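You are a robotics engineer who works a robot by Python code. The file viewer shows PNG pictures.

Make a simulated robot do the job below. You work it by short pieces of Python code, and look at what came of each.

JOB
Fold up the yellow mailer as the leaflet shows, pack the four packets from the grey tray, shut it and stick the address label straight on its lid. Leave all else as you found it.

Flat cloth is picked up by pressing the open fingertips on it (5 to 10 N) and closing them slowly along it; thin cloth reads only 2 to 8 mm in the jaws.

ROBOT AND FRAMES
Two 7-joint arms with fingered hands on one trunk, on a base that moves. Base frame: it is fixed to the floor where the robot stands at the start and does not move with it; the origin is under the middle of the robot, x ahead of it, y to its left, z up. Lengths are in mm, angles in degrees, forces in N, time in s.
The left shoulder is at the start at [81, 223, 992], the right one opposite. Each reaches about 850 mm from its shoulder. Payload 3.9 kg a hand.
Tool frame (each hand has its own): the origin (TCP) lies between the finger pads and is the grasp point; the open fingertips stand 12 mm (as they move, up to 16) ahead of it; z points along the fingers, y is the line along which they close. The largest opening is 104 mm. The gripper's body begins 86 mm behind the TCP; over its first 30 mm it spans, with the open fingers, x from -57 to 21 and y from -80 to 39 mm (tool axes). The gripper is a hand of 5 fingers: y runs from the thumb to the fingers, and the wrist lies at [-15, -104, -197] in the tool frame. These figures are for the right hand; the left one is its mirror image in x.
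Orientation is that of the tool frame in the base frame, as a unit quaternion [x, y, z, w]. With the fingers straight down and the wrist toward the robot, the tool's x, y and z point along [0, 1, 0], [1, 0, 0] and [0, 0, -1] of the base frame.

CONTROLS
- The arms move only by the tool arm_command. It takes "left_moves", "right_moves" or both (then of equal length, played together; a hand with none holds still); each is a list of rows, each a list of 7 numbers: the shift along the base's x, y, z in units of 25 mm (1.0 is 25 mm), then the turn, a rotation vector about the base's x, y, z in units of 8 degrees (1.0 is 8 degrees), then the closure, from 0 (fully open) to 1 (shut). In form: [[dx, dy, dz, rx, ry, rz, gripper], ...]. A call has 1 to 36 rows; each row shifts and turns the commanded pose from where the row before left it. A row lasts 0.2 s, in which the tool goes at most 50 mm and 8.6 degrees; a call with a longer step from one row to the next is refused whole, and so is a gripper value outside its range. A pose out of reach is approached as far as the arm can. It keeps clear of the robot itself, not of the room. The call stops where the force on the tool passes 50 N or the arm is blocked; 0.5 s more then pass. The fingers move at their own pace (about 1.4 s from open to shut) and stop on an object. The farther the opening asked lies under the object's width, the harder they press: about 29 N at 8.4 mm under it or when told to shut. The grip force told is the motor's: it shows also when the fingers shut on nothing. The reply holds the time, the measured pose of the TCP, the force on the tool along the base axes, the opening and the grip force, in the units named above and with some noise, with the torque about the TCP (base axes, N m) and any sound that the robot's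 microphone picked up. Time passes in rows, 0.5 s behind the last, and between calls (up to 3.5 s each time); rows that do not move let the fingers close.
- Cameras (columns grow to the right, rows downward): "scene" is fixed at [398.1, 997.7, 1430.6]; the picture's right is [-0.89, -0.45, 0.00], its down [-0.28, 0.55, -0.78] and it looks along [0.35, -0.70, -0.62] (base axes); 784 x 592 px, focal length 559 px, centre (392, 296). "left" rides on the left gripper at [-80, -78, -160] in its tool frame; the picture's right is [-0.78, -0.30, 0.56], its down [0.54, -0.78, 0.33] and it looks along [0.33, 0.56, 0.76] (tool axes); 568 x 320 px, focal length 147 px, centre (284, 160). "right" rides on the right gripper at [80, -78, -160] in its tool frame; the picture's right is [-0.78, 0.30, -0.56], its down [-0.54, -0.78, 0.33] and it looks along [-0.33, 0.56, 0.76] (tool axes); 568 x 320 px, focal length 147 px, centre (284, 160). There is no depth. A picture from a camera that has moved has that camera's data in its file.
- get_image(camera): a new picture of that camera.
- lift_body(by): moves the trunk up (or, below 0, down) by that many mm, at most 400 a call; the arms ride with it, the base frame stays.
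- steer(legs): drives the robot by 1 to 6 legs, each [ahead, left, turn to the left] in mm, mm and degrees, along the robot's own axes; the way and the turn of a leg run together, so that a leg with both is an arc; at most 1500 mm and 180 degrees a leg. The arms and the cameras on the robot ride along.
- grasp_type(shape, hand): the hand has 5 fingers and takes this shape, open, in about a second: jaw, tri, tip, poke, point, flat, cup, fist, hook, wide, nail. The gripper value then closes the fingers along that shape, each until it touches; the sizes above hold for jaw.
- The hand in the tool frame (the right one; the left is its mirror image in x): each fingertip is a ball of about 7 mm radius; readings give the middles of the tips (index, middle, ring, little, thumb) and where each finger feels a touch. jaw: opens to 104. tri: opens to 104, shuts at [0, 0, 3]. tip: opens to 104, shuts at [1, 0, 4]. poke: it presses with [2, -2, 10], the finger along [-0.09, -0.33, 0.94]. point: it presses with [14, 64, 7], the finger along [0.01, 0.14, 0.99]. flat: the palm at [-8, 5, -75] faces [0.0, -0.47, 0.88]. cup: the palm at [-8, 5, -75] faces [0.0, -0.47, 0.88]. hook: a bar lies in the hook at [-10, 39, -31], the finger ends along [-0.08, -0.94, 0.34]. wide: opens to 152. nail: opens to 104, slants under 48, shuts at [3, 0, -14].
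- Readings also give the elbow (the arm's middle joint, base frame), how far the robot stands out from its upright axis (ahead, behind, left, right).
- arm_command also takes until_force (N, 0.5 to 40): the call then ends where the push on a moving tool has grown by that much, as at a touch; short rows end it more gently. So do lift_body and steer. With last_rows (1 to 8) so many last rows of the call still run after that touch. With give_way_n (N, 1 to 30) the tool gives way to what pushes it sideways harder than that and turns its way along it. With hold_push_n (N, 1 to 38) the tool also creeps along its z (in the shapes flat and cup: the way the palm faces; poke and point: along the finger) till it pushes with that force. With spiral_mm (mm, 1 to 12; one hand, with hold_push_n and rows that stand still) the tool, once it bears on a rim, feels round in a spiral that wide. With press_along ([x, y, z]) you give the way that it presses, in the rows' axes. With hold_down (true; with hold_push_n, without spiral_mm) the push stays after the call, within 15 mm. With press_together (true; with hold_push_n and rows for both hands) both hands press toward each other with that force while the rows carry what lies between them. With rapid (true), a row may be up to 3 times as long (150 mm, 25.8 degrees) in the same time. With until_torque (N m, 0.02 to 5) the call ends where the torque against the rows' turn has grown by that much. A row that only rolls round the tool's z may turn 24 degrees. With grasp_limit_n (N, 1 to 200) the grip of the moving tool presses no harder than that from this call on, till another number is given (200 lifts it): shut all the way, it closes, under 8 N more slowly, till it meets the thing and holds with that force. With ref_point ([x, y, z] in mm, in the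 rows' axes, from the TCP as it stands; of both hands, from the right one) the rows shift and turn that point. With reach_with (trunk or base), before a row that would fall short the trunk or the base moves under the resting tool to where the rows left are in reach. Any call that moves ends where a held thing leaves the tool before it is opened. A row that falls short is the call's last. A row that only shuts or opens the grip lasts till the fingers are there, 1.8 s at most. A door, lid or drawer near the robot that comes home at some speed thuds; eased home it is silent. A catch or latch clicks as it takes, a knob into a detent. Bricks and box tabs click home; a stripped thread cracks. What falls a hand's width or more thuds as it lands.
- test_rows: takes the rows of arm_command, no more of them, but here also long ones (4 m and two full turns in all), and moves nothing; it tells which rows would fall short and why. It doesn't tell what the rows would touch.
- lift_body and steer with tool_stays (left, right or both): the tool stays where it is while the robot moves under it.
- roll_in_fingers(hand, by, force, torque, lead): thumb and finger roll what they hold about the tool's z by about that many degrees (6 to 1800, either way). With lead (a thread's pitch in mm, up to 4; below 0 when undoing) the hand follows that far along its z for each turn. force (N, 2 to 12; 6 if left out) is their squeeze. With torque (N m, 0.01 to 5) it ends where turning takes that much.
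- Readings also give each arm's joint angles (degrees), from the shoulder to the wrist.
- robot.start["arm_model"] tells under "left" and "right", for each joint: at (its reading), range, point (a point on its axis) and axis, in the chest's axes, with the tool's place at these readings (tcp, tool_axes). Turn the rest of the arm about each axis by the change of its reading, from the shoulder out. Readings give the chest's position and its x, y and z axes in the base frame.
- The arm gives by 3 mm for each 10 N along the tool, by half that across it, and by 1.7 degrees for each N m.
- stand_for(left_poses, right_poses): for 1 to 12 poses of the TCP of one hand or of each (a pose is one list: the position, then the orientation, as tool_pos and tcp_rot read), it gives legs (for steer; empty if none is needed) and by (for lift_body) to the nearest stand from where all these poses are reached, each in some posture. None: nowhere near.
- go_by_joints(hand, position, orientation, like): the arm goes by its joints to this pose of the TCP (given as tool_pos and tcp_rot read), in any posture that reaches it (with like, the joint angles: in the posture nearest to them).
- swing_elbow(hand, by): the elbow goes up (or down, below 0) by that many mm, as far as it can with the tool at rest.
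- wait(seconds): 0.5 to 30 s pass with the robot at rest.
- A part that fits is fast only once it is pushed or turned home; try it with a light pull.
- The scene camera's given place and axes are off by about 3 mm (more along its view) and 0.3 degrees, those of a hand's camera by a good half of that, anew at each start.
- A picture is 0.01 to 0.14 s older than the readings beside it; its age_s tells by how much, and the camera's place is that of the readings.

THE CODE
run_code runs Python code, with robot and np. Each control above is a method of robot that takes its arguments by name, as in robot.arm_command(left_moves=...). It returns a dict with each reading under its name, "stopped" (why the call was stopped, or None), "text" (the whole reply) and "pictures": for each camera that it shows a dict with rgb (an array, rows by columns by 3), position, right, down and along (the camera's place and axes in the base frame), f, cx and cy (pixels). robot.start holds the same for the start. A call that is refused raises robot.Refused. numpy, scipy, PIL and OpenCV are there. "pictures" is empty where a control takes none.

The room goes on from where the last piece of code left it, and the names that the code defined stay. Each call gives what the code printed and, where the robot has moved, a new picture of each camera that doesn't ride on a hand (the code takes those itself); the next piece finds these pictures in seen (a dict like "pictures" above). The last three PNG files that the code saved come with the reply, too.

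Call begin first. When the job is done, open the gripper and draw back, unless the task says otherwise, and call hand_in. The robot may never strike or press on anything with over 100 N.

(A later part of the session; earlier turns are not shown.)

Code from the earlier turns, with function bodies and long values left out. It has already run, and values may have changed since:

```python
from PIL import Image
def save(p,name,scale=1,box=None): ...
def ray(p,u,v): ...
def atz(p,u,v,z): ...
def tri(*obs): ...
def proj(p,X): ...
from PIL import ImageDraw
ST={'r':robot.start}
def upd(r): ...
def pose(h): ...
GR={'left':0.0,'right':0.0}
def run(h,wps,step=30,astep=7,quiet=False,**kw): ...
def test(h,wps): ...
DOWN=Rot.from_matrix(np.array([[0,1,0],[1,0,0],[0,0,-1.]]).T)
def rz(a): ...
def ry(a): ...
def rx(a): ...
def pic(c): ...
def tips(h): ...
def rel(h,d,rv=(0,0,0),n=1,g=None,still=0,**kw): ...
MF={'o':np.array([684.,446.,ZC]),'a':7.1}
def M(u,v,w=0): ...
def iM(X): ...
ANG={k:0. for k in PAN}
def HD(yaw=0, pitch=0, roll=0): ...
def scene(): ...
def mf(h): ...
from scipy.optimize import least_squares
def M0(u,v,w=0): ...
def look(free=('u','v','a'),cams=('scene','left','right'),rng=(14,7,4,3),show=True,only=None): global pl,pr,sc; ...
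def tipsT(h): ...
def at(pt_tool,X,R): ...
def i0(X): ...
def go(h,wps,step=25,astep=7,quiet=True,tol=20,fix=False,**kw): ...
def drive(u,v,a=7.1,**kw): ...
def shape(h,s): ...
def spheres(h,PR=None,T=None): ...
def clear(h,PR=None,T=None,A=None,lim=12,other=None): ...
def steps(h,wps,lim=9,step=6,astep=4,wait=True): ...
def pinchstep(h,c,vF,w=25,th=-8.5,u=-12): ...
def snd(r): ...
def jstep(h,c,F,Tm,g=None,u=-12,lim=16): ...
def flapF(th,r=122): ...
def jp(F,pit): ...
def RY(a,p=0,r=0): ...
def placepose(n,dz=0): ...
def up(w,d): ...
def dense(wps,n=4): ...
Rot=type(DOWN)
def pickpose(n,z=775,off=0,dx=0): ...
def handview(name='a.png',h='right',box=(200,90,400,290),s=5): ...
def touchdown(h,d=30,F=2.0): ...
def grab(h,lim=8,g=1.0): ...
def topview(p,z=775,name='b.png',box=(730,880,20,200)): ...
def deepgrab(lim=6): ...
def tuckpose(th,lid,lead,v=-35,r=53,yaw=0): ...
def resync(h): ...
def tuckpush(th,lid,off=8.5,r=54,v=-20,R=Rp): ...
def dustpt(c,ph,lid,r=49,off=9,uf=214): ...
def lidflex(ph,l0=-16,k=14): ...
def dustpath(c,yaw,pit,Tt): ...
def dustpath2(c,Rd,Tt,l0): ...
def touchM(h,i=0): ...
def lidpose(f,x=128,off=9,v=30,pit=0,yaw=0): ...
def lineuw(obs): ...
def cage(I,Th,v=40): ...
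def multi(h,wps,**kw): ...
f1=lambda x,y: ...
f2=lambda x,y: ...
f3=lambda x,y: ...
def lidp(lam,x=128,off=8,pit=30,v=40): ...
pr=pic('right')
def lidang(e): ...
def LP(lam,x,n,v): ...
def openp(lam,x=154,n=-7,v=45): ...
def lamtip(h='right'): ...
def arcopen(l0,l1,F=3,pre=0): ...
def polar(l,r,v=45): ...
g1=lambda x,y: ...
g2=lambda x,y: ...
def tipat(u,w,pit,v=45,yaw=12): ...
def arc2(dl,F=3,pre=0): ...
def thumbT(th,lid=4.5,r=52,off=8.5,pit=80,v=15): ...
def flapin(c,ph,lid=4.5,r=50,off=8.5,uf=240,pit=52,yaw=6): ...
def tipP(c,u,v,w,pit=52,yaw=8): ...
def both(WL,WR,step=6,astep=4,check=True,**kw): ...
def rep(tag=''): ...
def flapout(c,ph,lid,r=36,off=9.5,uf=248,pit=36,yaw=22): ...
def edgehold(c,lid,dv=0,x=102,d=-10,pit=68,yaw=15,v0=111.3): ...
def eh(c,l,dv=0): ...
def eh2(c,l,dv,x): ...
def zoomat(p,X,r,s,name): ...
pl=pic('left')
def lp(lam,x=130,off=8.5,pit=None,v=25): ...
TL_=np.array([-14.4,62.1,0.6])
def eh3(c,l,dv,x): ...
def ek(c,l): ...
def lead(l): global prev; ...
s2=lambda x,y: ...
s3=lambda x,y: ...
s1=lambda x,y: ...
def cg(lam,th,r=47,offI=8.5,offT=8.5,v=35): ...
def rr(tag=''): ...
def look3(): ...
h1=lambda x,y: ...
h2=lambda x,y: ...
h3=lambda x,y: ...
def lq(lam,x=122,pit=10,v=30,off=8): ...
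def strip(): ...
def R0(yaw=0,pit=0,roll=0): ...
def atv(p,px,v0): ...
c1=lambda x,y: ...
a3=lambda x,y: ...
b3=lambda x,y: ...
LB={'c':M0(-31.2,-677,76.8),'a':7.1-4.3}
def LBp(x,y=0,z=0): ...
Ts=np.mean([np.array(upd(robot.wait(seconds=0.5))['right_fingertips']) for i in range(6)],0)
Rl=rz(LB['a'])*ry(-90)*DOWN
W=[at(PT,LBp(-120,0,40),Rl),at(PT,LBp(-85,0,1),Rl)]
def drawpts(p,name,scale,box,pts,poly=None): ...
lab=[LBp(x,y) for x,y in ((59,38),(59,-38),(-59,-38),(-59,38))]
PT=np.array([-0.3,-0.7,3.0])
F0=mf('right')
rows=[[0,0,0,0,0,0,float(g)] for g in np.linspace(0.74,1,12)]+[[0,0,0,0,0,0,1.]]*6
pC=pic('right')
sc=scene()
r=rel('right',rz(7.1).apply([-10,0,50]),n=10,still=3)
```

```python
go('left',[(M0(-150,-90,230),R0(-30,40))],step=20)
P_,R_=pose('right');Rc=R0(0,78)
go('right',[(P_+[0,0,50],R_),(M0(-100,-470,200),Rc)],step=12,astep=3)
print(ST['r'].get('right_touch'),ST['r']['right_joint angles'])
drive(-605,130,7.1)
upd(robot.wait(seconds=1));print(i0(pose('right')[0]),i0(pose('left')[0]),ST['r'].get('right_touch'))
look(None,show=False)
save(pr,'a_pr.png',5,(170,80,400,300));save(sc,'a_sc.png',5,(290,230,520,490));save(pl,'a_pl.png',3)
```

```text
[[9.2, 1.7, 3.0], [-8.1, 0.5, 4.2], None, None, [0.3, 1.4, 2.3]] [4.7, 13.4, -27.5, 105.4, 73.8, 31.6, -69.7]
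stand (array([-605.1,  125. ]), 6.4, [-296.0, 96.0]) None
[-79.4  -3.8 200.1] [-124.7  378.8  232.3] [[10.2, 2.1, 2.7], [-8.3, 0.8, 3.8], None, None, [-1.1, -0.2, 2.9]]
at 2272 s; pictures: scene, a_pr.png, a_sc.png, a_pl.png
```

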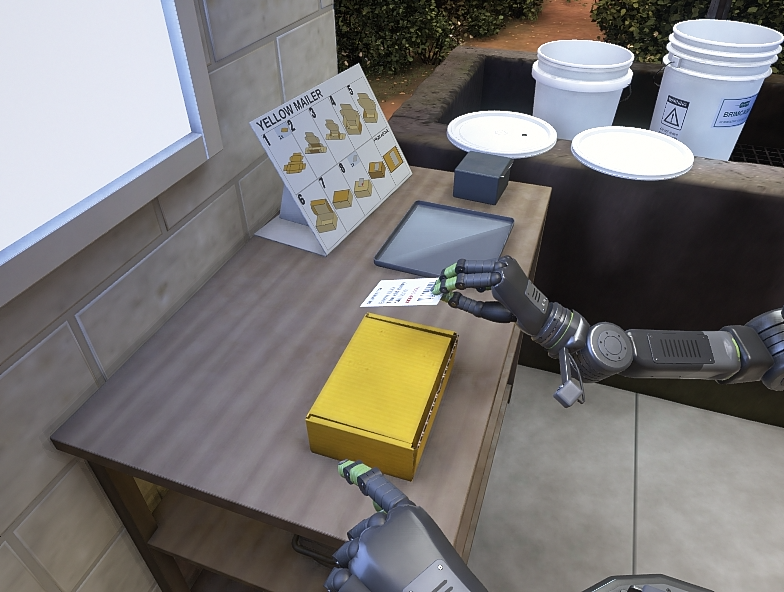

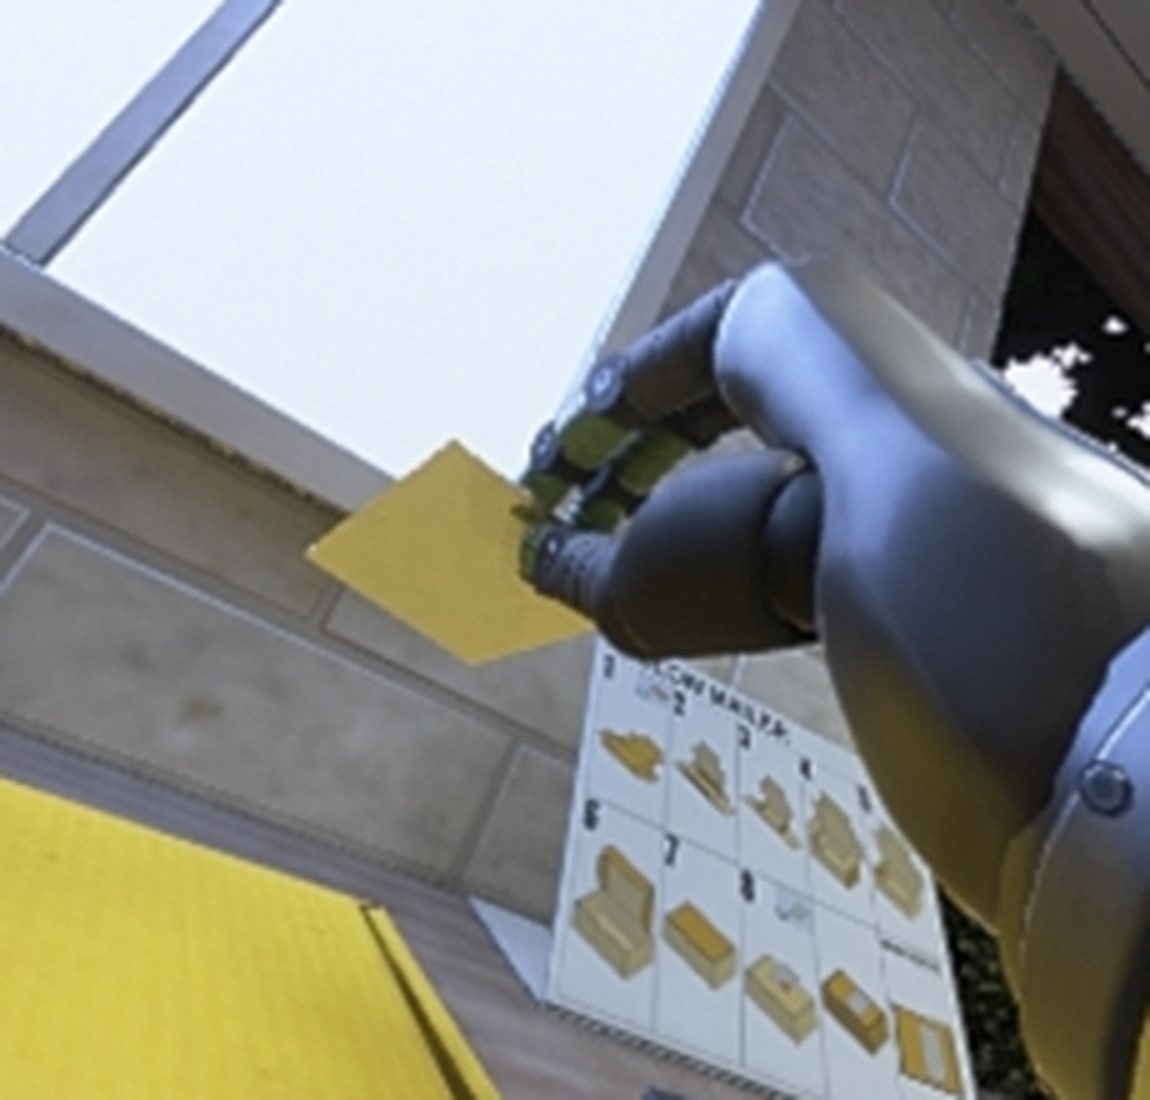

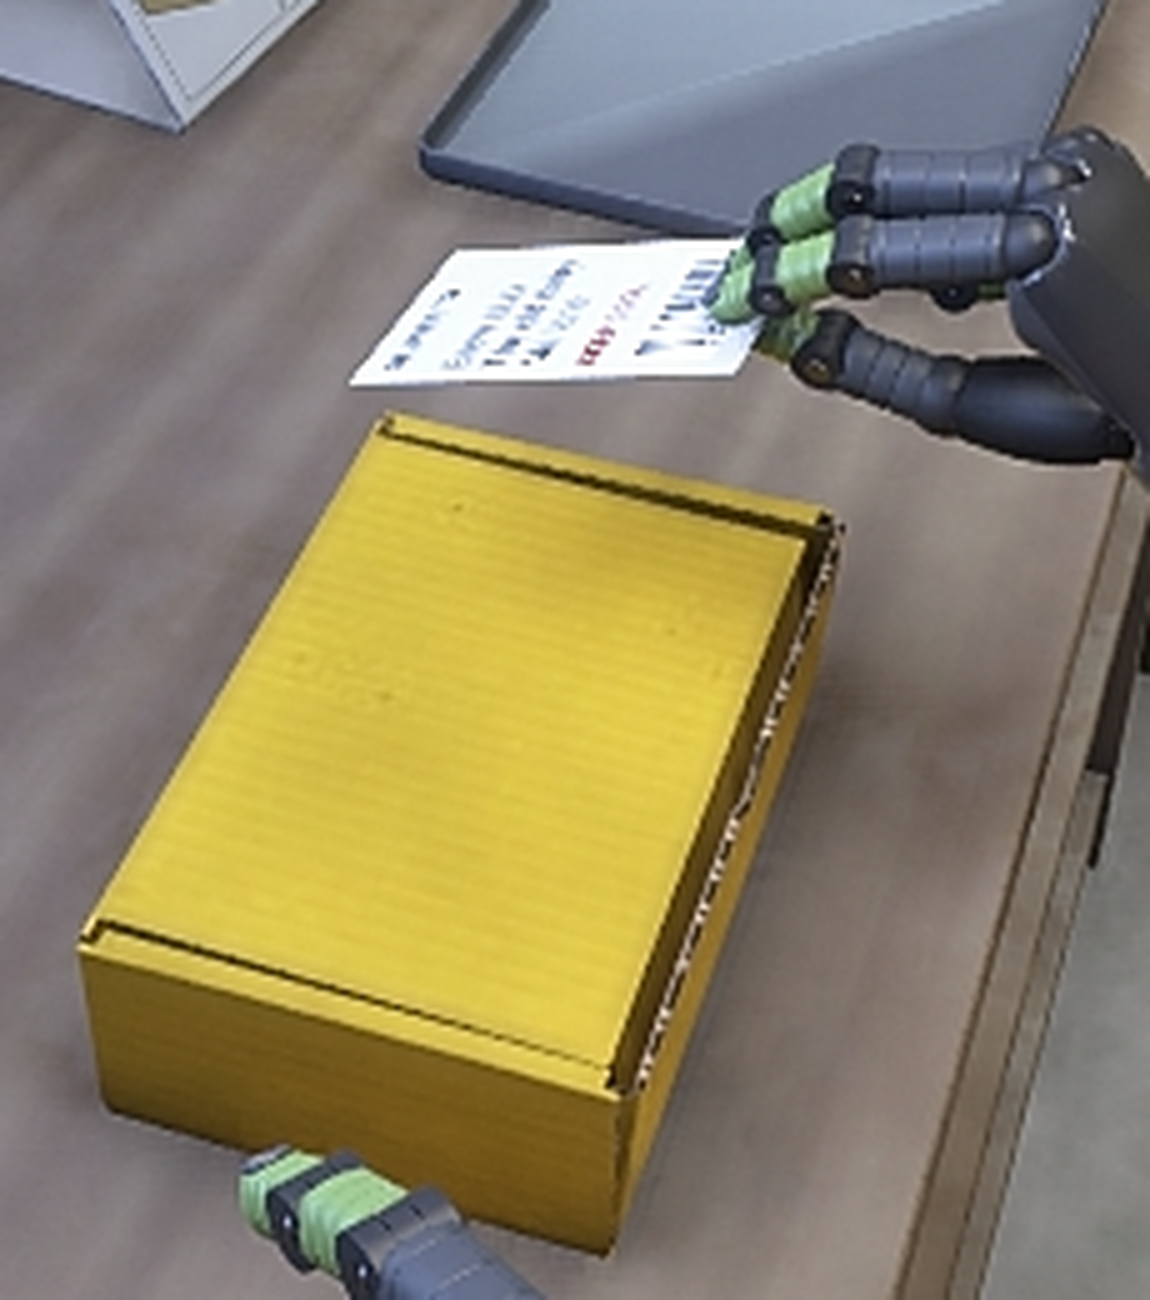

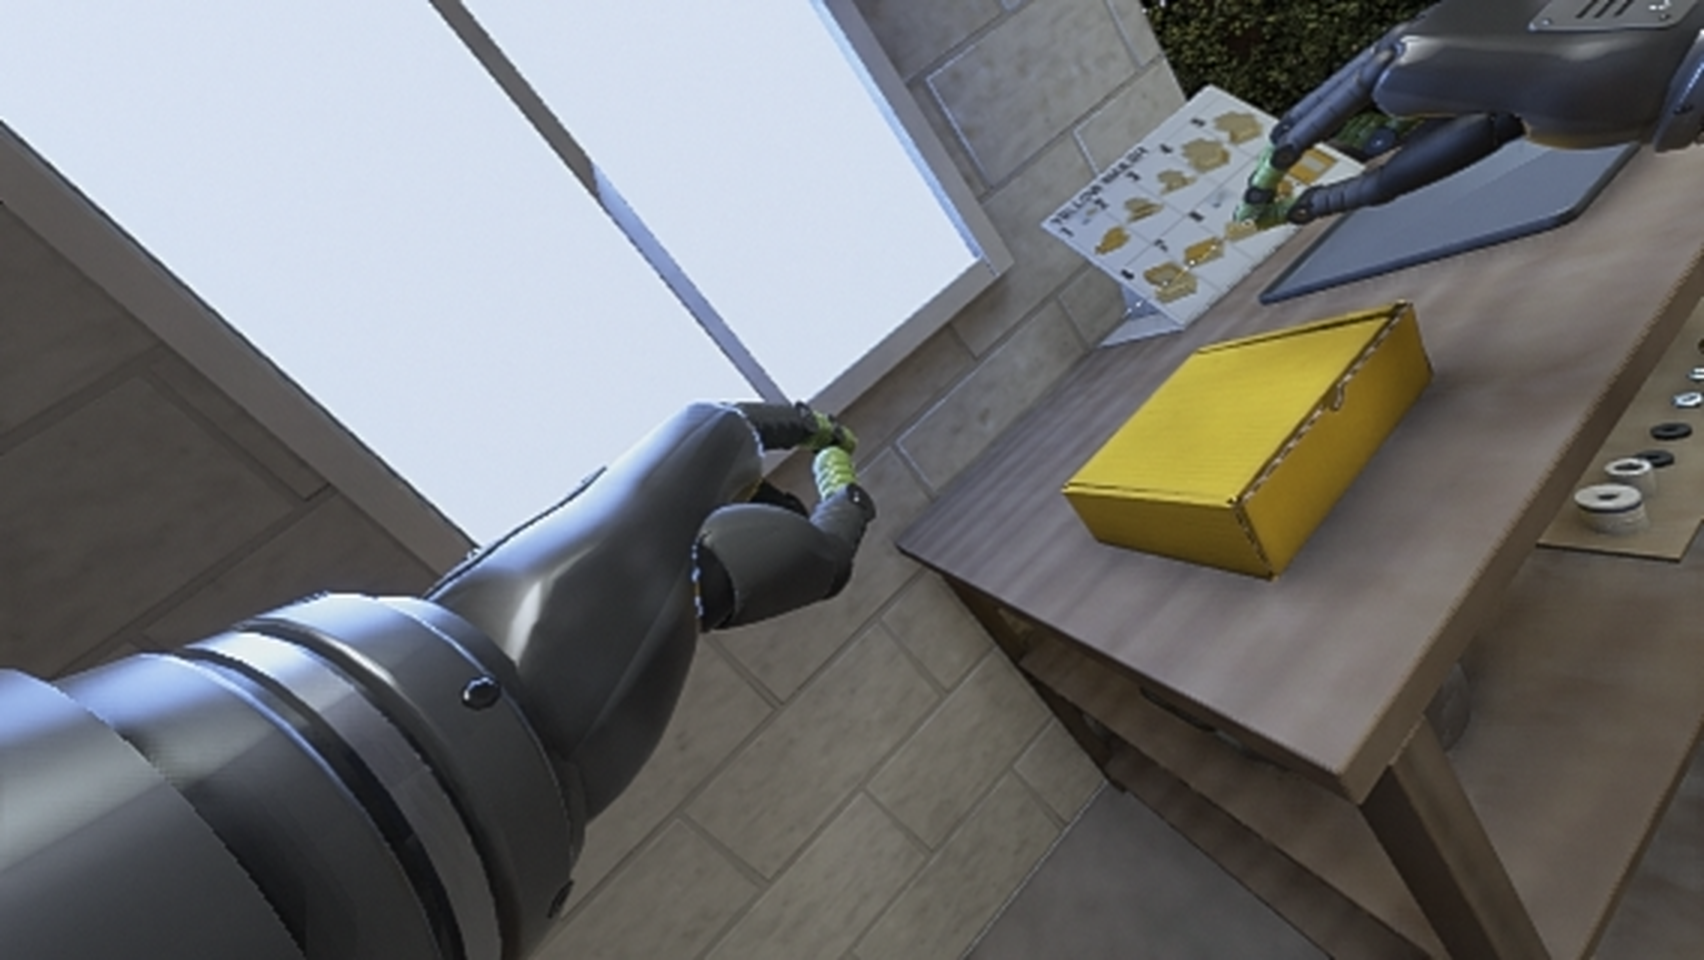

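```python
s1=lambda x,y:(290+x/5,230+y/5);s3=lambda x,y:(170+x/5,80+y/5)
LC={'FL':(59,38),'FR':(59,-38),'NL':(-59,38),'NR':(-59,-38)}
def fitlabel(obs,R_init,c_init,pinch=True):
    P,R=pose('right');pp=P+R.apply([0,0.3,3.4])
    def f(x): return Rot.from_rotvec(x[3:6],degrees=True)*R_init,c_init+x[:3]
    def res(x):
        Rr,c=f(x);r=[proj(p,c+Rr.apply([*LC[k],0]))-[a,b] for p,k,a,b in obs]
        if pinch: r.append([(pp-c)@Rr.apply([0,0,1])*0.7])
        return np.concatenate(r)
    s=least_squares(res,np.zeros(6),loss='soft_l1');Rr,c=f(s.x);print('res',res(s.x).round(1))
    print('centre M',iM(c).round(1),'yaw,pitch(down),roll',(rz(-MF['a'])*Rr).as_euler('ZYX',degrees=True).round(1),'pinch in label',Rr.inv().apply(pp-c).round(1))
    return Rr,c
P_,R_=pose('right')
Rr,c=fitlabel([(sc,'FL',*s1(349,385)),(sc,'FR',*s1(455,251)),(sc,'NL',*s1(736,374)),(pr,'NL',*s3(455,438)),(pr,'FL',*s3(305,555)),(pr,'FR',*s3(471,665))],rz(7)*ry(15),P_+rz(7).apply([48,0,-12]))
LT=(R_.inv()*Rr,R_.inv().apply(c-P_));print(LT[0].as_euler('ZYX',degrees=True),LT[1])
for k in LC: print(k,iM(c+Rr.apply([*LC[k],0])).round(1))
for n,o in (('wall BL',[(sc,*s1(81,948)),(pl,1062/3,491/3)]),('FLtop',[(sc,*s1(624,1097)),(pl,1233/3,505/3)]),('FRtop',[(sc,*s1(840,526)),(pl,1410/3,303/3)]),('BRtop',[(sc,*s1(387,412)),(pl,1203/3,346/3),(pr,*s3(384,908))]),('FLbot',[(sc,*s1(610,1254)),(pl,1274/3,578/3)]),('lidFR',[(sc,*s1(804,541)),(pl,1392/3,314/3)]),('lidBR',[(sc,*s1(385,437)),(pr,*s3(364,909))])):
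    X,e=tri(*o);print(n,iM(X).round(1),e)
for n,px,w in (('lidBL',(103,920),74),('lidBR',(390,436),74),('lidFR',(804,541),69),('lidFL',(607,1064),69)): print(n,iM(atz(sc,*s1(*px),762+w)).round(1))
```

```text
res [-0.2 -1.1 -0.2 -0.1  1.2  0.  -0.3 -0.2 -0.7  0.6 -0.2  0.3 -0.2]
centre M [-15.7 -55.5 185.6] yaw,pitch(down),roll [-2.7 16.8  5.8] pinch in label [-49.7  -0.1  -0.3]
[-99.7 -85.2  15.5] [-0.6 -3.5 53. ]
FL [ 43.7 -20.5 172.2]
FR [ 37.8 -95.9 164.8]
NL [-69.1 -15.1 206.4]
NR [-75.  -90.5 199. ]
wall BL [ 75.2 113.7  69.4] [1.5, 1.5]
FLtop [-77.4 116.   70.7] [1.3, 1.3]
FRtop [ -82.8 -115.6   68.7] [0.6, 0.6]
BRtop [  69.9 -121.7   72.4] [1.2, 2.3, 1.6]
FLbot [-75.4 115.1  -0.1] [0.7, 0.7]
lidFR [ -73.4 -110.7   64.7] [0.4, 0.4]
lidBR [  68.  -112.    71.5] [1.3, 1.3]
lidBL [ 71.6 104.7  74. ]
lidBR [  65.3 -108.4   74. ]
lidFR [ -74.  -105.7   69. ]
lidFL [-70.4 104.8  69. ]
at 2272 s; pictures: none, as the robot has not moved
```

```python
MF['o']=M(-2.5,-1.5,0);MF['a']-=1.0;ANG.update({'lid':93,'T':88,'DL':88,'DR':88})
def labpose(h=0,al=17,du=0,dv=0,yaw=0,roll=0):
    Rr=rz(MF['a']+yaw)*ry(al)*rx(roll);c=M(58.3+du,-21.5+dv,72.5+h)-Rr.apply([59,0,0])
    R=Rr*LT[0].inv();return (c-R.apply(LT[1]),R)
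W=[labpose(40),labpose(8)]
print(test('right',W+[labpose(-1)])[:200],clear('right',labpose(-1),tipsT('right'),lim=25))
Rh=HD(-68,22)
WL=[at(TL_,M(10,140,170),Rh),at(TL_,M(49,-21.5,125),Rh)]
print(test('left',WL+[at(TL_,M(49,-21.5,75),Rh)])[:300],clear('left',at(TL_,M(49,-21.5,81),Rh),tipsT('left'),lim=25,other=spheres('right',labpose(0))))
go('right',W,step=8,astep=2,fix=True)
go('left',WL[:1]+[at(TL_,M(49,30,135),Rh)],step=15,fix=True)
upd(robot.wait(seconds=1));look(None,show=False)
def labnow():
    P,R=pose('right');return R*LT[0],P+R.apply(LT[1])
def labpoly():
    Rr,c=labnow();return [c+Rr.apply([*LC[k],0]) for k in ('FL','FR','NR','NL')]
print(iM(np.array(labpoly())).round(1))
lidpoly=[M(71,105.5,73.5),M(71,-105.5,73.5),M(-70,-105.5,67.5),M(-70,105.5,67.5)]
tgt=[M(58.3,16.5,72.5),M(58.3,-59.5,72.5),M(-59.5,-59.5,68),M(-59.5,16.5,68)]
drawpts(sc,'a_sc.png',6,(290,280,490,490),[],[labpoly(),lidpoly]);drawpts(pl,'a_pl.png',6,(250,70,450,230),[],[labpoly(),lidpoly]);drawpts(pr,'a_pr.png',6,(170,110,360,270),[],[labpoly(),lidpoly])
```

```text
every row is in reach
right fingertips at the last pose, as now bent (base frame): [[621.0, 476.0, 870.0], [624.0, 458.0, 870.0], [558.0, 430.0, 877.0], [555.0, 417.0, 878.0], [620.0, 465.0, 859.0]] {'F:thumb': 1, 'F:t4': 5, 'lid:thumb': 5, 'T:thumb': 6, 'lid:t4': 7, 'T:t4': 8, 'F:thenar': 14, 'T:thenar': 20, 'lid:thenar': 21}
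every row is in reach
left fingertips at the last pose, as now bent (base frame): [[714.0, 480.0, 837.0], [691.0, 567.0, 865.0], [703.0, 576.0, 868.0], [712.0, 585.0, 872.0], [691.0, 511.0, 850.0]] {'lid:thumb': 1, 'lid:t0': 1, 'lid:t4': 3, 'lid:f1': 10, 'lid:t1': 11, 'lid:f2': 12, 'lid:thenar': 13, 'lid:t2': 13, 'lid:f0': 18, 'B:t0': 20, 'B:f2': 20, 'B:t2': 21, 'lid:f3': 22, 'B:f3': 23, 'lid:t3': 23, 'B:t3': 24, 'hands:thumb/t0': 63}
[[ 60.5  13.3  79.3]
 [ 60.2 -62.7  79.4]
 [-52.4 -62.3 114.6]
 [-52.1  13.7 114.6]]
at 2282 s; pictures: scene, a_sc.png, a_pl.png, a_pr.png
```

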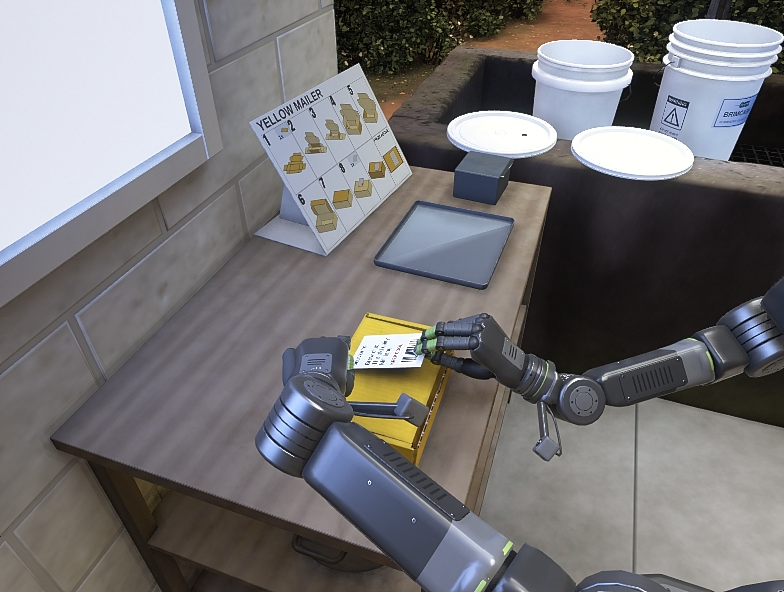

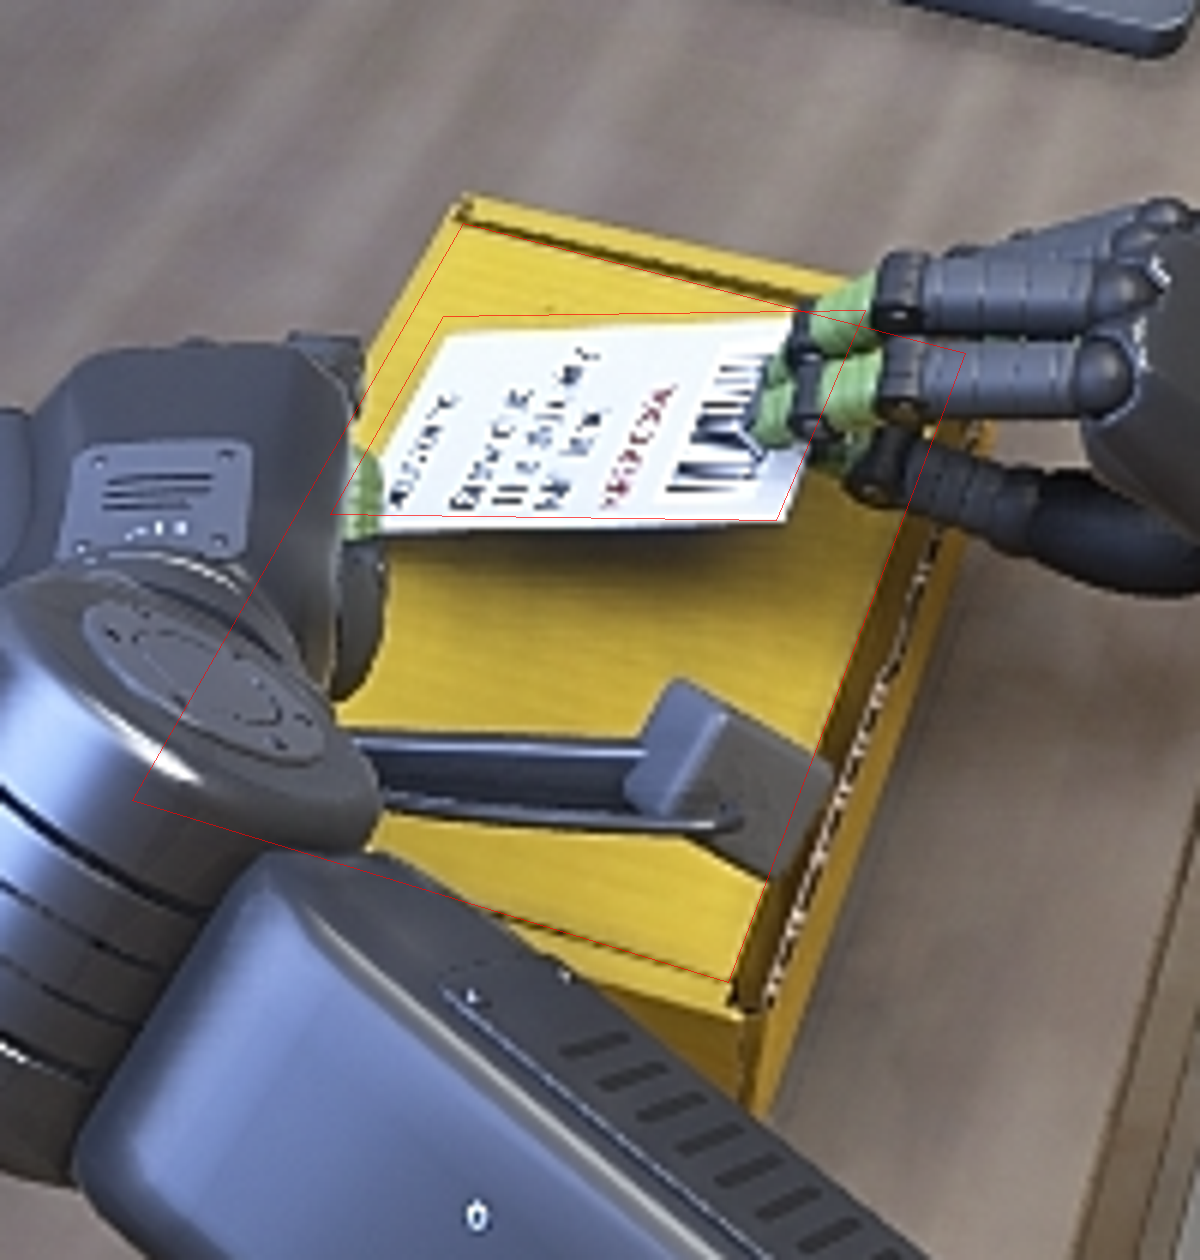

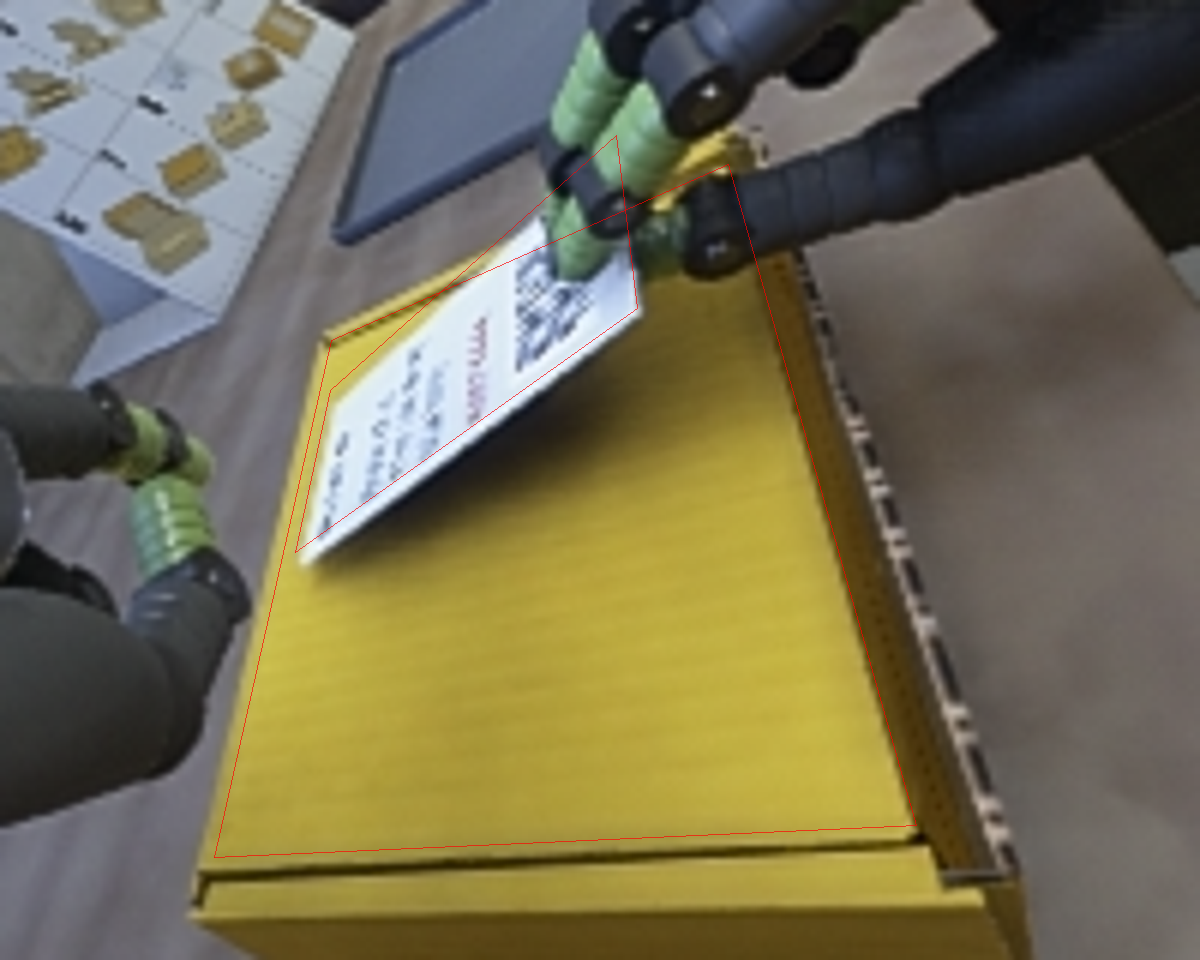

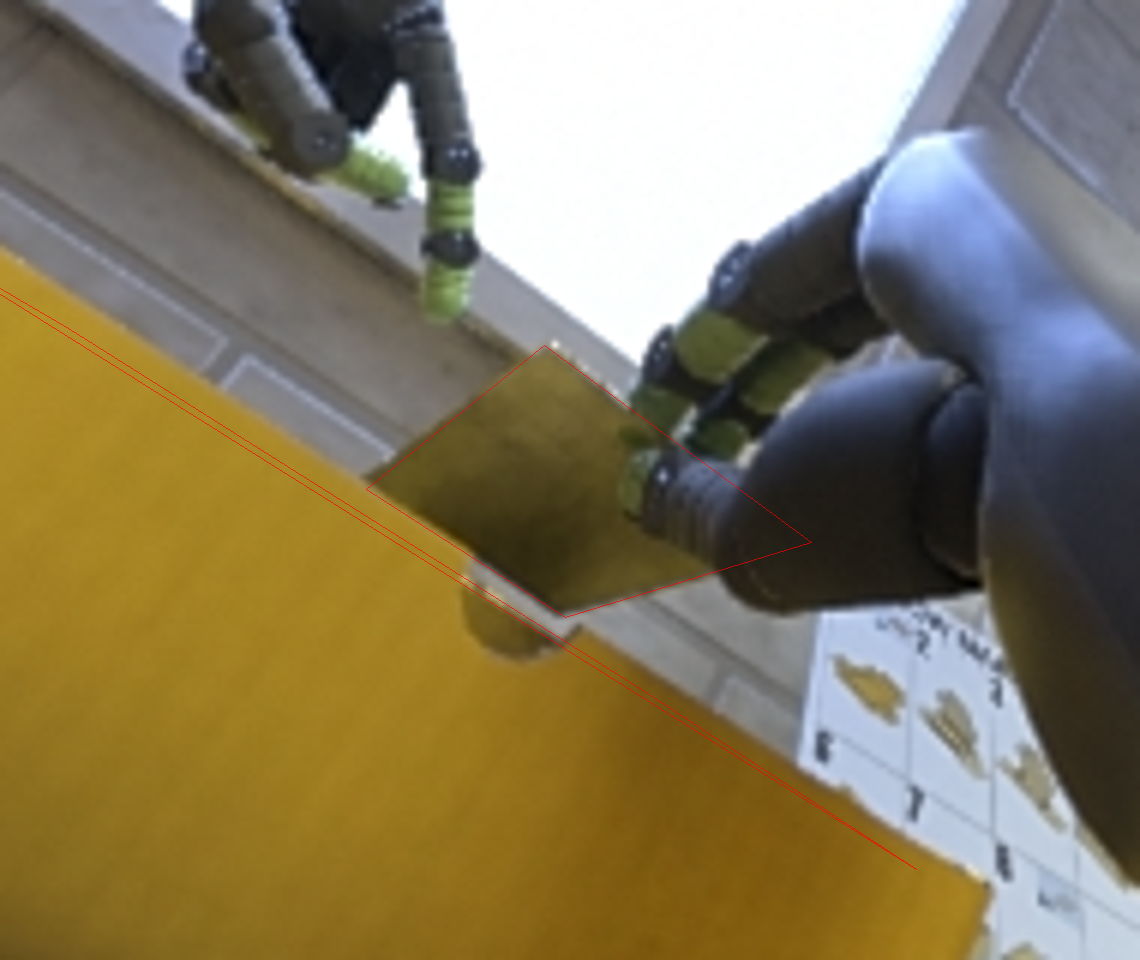

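```python
s1=lambda x,y:(290+x/6,280+y/6);s2=lambda x,y:(250+x/6,70+y/6);s3=lambda x,y:(170+x/6,110+y/6)
Rr,c=labnow()
Rr2,c2=fitlabel([(sc,'FR',*s1(450,336)),(sc,'NL',*s1(786,524)),(pl,'FL',*s2(301,566)),(pl,'FR',*s2(338,396)),(pl,'NL',*s2(640,316)),(pr,'NL',*s3(548,343)),(pr,'FL',*s3(367,478)),(pr,'FR',*s3(565,613))],Rr,c)
print(iM(np.array([c2+Rr2.apply([*LC[k],0]) for k in LC])).round(1))
# lid edges by intersecting rays with the lid plane
def onlid(p,x,y,h=0):
    o,d=ray(p,x,y);o=iM(o);d=rz(-MF['a']).apply(d);n=np.array([-0.04,0,1]);t=(70.4+h-o@n)/(d@n);return (o+d*t).round(1)
print('L cam: left edge',onlid(pl,*s2(215,872)),onlid(pl,*s2(915,840)),'front edge',onlid(pl,*s2(917,838)),onlid(pl,*s2(757,262)),'back',onlid(pl,*s2(203,870)),onlid(pl,*s2(321,345)))
print('L cam label far',onlid(pl,*s2(301,566),7),onlid(pl,*s2(338,396),7))
print('scene lid',onlid(sc,*s1(462,222)),onlid(sc,*s1(800,313)),onlid(sc,*s1(729,980)),onlid(sc,*s1(920,480)),'label FR',onlid(sc,*s1(450,336),7))
```

```text
res [-0.6 -1.3 -0.5  0.  -0.5 -1.8 -0.3 -0.1  1.  -1.7 -0.6 -0.7 -1.   1.  -0.9  0.9  0.4]
centre M [  2.2 -22.7  96.6] yaw,pitch(down),roll [ 0.3 17.5  1.6] pinch in label [-48.1  -1.4   0.6]
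[[ 58.6  15.6  79.8]
 [ 58.4 -60.4  77.9]
 [-53.9  14.9 115.3]
 [-54.1 -61.  113.3]]
L cam: left edge [ 70.  109.2  73.2] [-69.3 107.9  67.6] front edge [-69.6 107.6  67.6] [-70.2 -52.2  67.6] back [ 74.  108.6  73.4] [  76.3 -106.4   73.5]
L cam label far [56.8 20.3 79.7] [ 56.1 -56.9  79.6]
scene lid [  71.7 -106.4   73.3] [ -24.8 -104.7   69.4] [-69.8 104.8  67.6] [-70.4 -56.1  67.6] label FR [ 55.8 -56.   79.6]
at 2282 s; pictures: none, as the robot has not moved
```

```python
P_,R_=pose('right');LT=(R_.inv()*Rr2,R_.inv().apply(c2-P_))
go('right',[labpose(4,du=2,roll=0.5)],step=2,astep=1);upd(robot.wait(seconds=1));print(iM(np.array(labpoly())).round(1))
go('right',[labpose(-0.5,du=2,roll=0.5)],step=1,astep=1);upd(robot.wait(seconds=1));print(iM(np.array(labpoly())).round(1),ST['r'].get('right_touch'),mf('right'),snd(ST['r']))
Rh=HD(-68,10)
go('left',[at(TL_,M(51,10,112),Rh)],step=8,fix=True);upd(robot.wait(seconds=1))
look(None,show=False)
tgt=[M(60.3,16.5,72.5),M(60.3,-59.5,72.5),M(-57.5,-59.5,68),M(-57.5,16.5,68)]
drawpts(sc,'a_sc.png',6,(290,280,490,490),[],[tgt,lidpoly]);drawpts(pl,'a_pl.png',7,(240,70,410,230),[],[tgt,lidpoly]);drawpts(pr,'a_pr.png',6,(170,110,360,270),[],[labpoly()])
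```

```text
[[ 59.1  18.8  76. ]
 [ 59.1 -57.2  75.4]
 [-53.9 -57.4 109.5]
 [-53.8  18.6 110.1]]
[[ 61.3  16.7  73.6]
 [ 61.2 -59.3  73. ]
 [-51.8 -59.5 107.1]
 [-51.7  16.5 107.7]] [[10.1, 2.7, 3.2], [-7.2, -0.1, 2.9], None, None, [-0.3, 0.1, 4.3]] [ 0.   0.2 -0. ] []
at 2289 s; pictures: scene, a_sc.png, a_pl.png, a_pr.png
```

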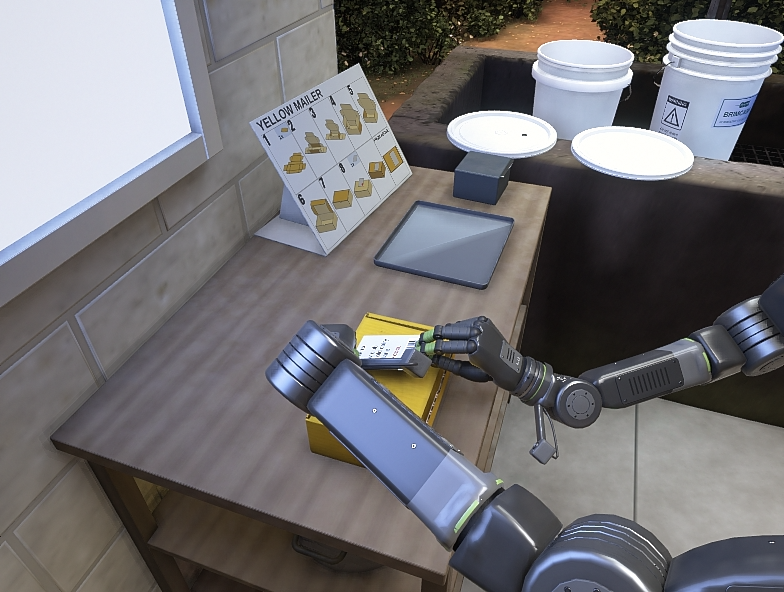

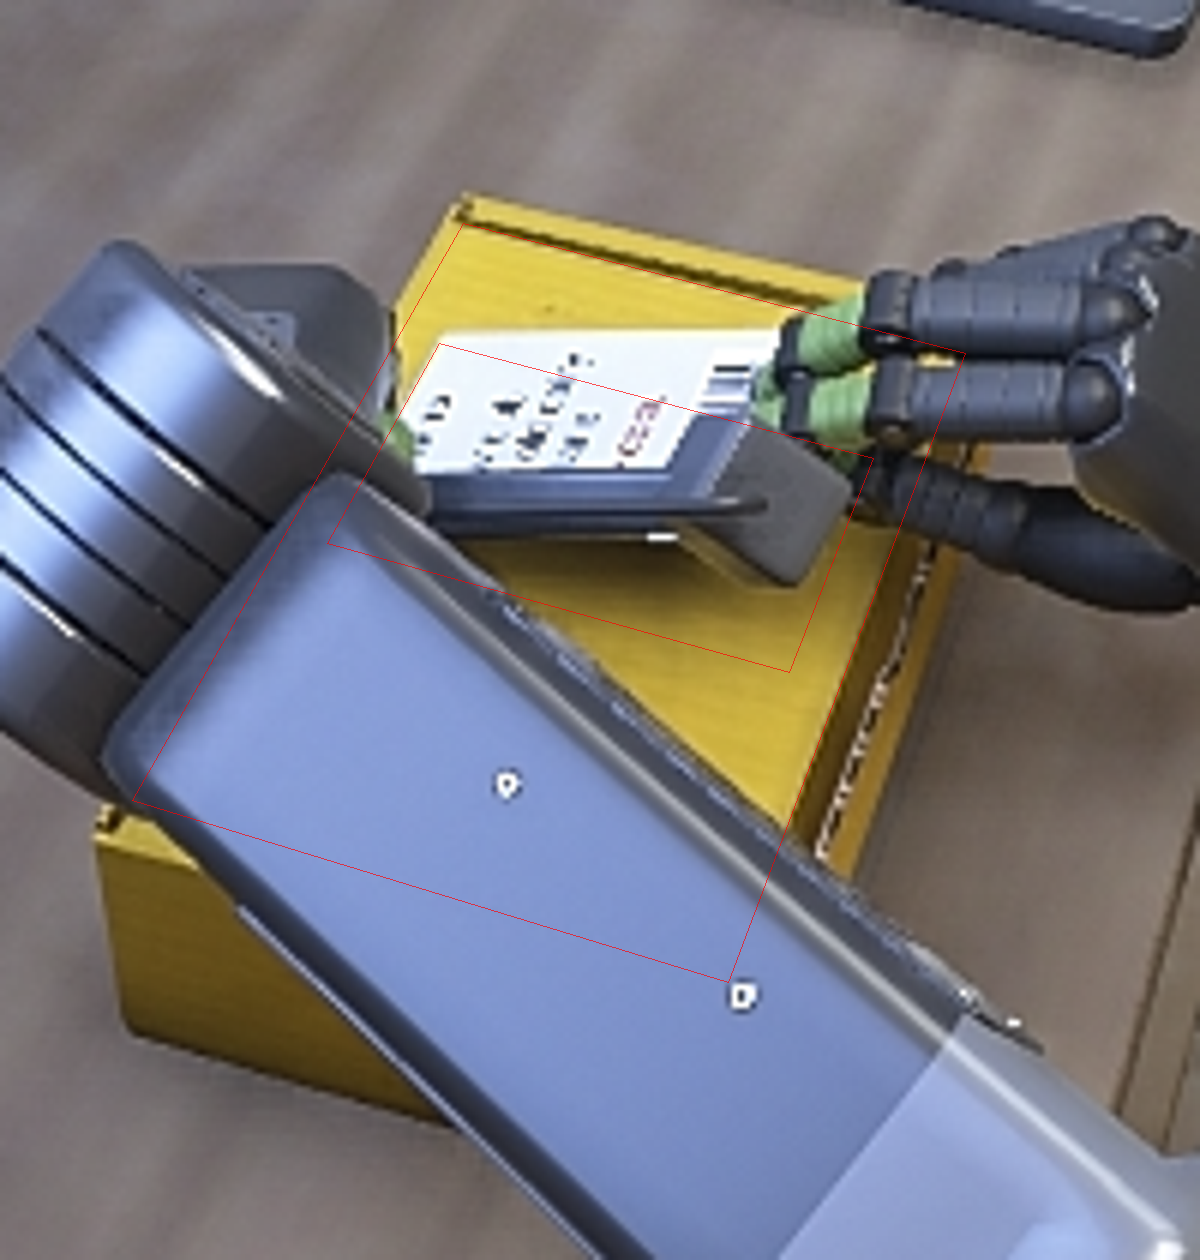

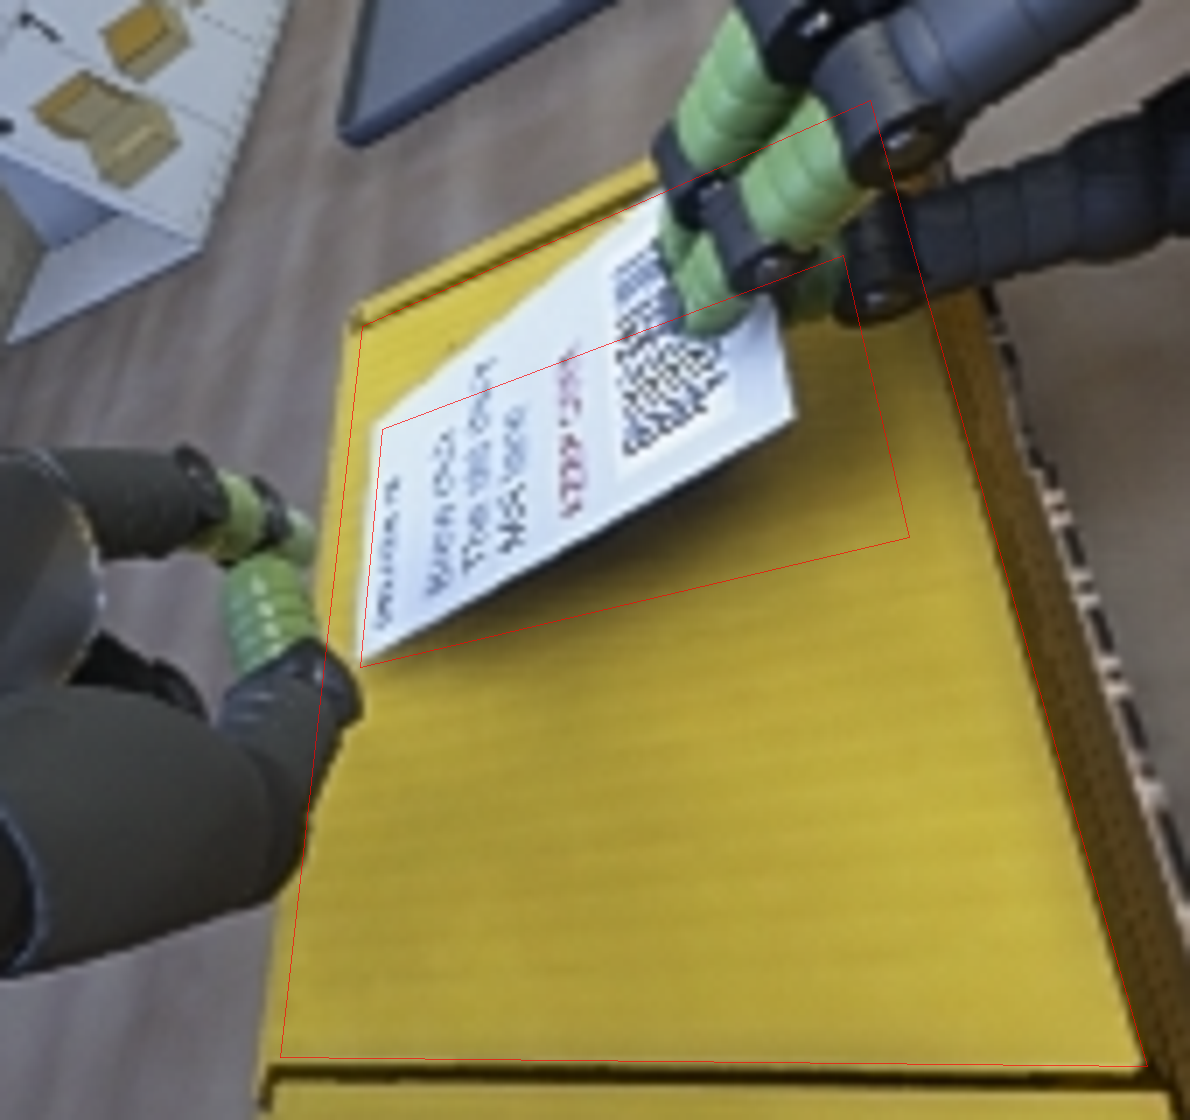

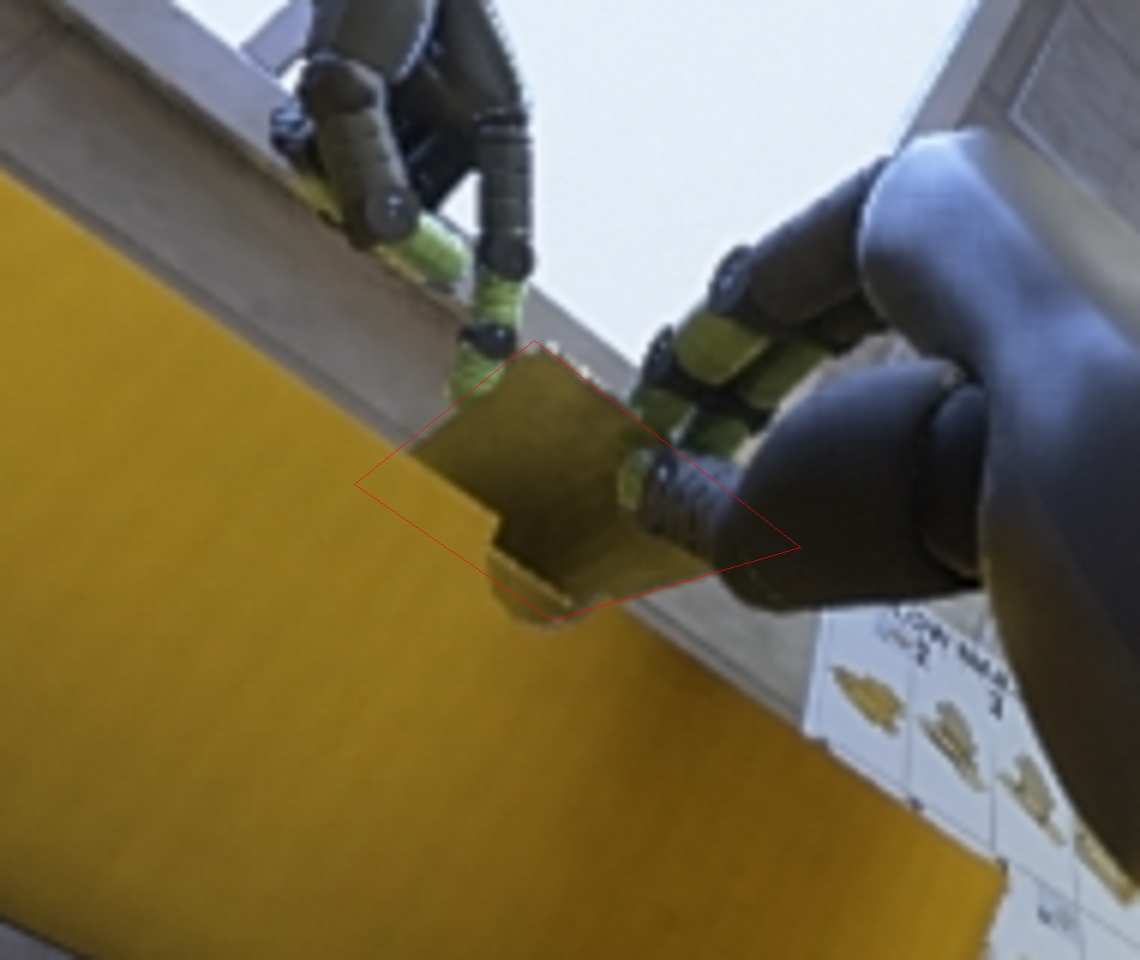

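```python
Rh=HD(-60,2)
TL_=np.mean([np.array(upd(robot.wait(seconds=0.5))['left_fingertips'])[0] for i in range(2)],0);print(TL_)
W=[at(TL_,M(54.5,-20.5,98),Rh),at(TL_,M(54.5,-20.5,89),Rh)]
print(test('left',W+[at(TL_,M(54.5,-20.5,76),Rh)])[:200],clear('left',at(TL_,M(54.5,-20.5,81),Rh),tipsT('left'),lim=25,other=spheres('right')))
go('left',W,step=6,astep=3,fix=True);upd(robot.wait(seconds=1.5));FL0=mf('left');FR0=mf('right');print(iM(tips('left')[0]).round(1))
pl=pic('left');drawpts(pl,'b.png',10,(250,120,340,190),[M(54.5,-20.5,75)],[tgt])
r=run('left',[(pose('left')[0]+[0,0,-14],None)],step=1,until_force=1.2,quiet=True);print(r['stopped'],iM(tips('left')[0]).round(1),touchM('left'))
r=upd(robot.arm_command(left_moves=[[0,0,0,0,0,0,GR['left']]]*8,hold_push_n=2.5,press_along=[0,0,-1],hold_down=True))
upd(robot.wait(seconds=1));print(iM(tips('left')[0]).round(1),touchM('left'),mf('left')-FL0,mf('right')-FR0,ST['r'].get('right_touch'),snd(r))
look(None,show=False)
drawpts(sc,'a_sc.png',6,(290,280,490,490),[],[tgt,lidpoly]);drawpts(pl,'a_pl.png',7,(240,70,410,230),[],[tgt,lidpoly])
```

```text
[-14.6  62.5   0.3]
every row is in reach
left fingertips at the last pose, as now bent (base frame): [[720.0, 483.0, 838.0], [694.0, 555.0, 894.0], [706.0, 565.0, 898.0], [714.0, 573.0, 903.0], [697.0, 506.0, 864.0]] {'lid:t0': 0, 'B:t0': 15, 'lid:f0': 21, 'lid:thumb': 22, 'lid:t4': 24, 'hands:thumb/t0': 52}
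[ 55.2 -20.7  90.3]
stopped in row 12 (left hand): the force on the tool changed by as much as was asked; the commanded pose now lies on the row's line, as far along as the tool got [ 57.9 -18.7  79.9] [ 55.7 -19.1  73.1]
[ 57.  -19.3  78. ] [ 55.5 -19.3  72.7] [0.5 0.1 2.5] [-0.2 -0.2 -0.3] [[10.0, 2.5, 2.6], [-7.5, -0.5, 3.4], None, None, [-0.1, -0.5, 2.9]] []
at 2299 s; pictures: scene, b.png, a_sc.png, a_pl.png
```

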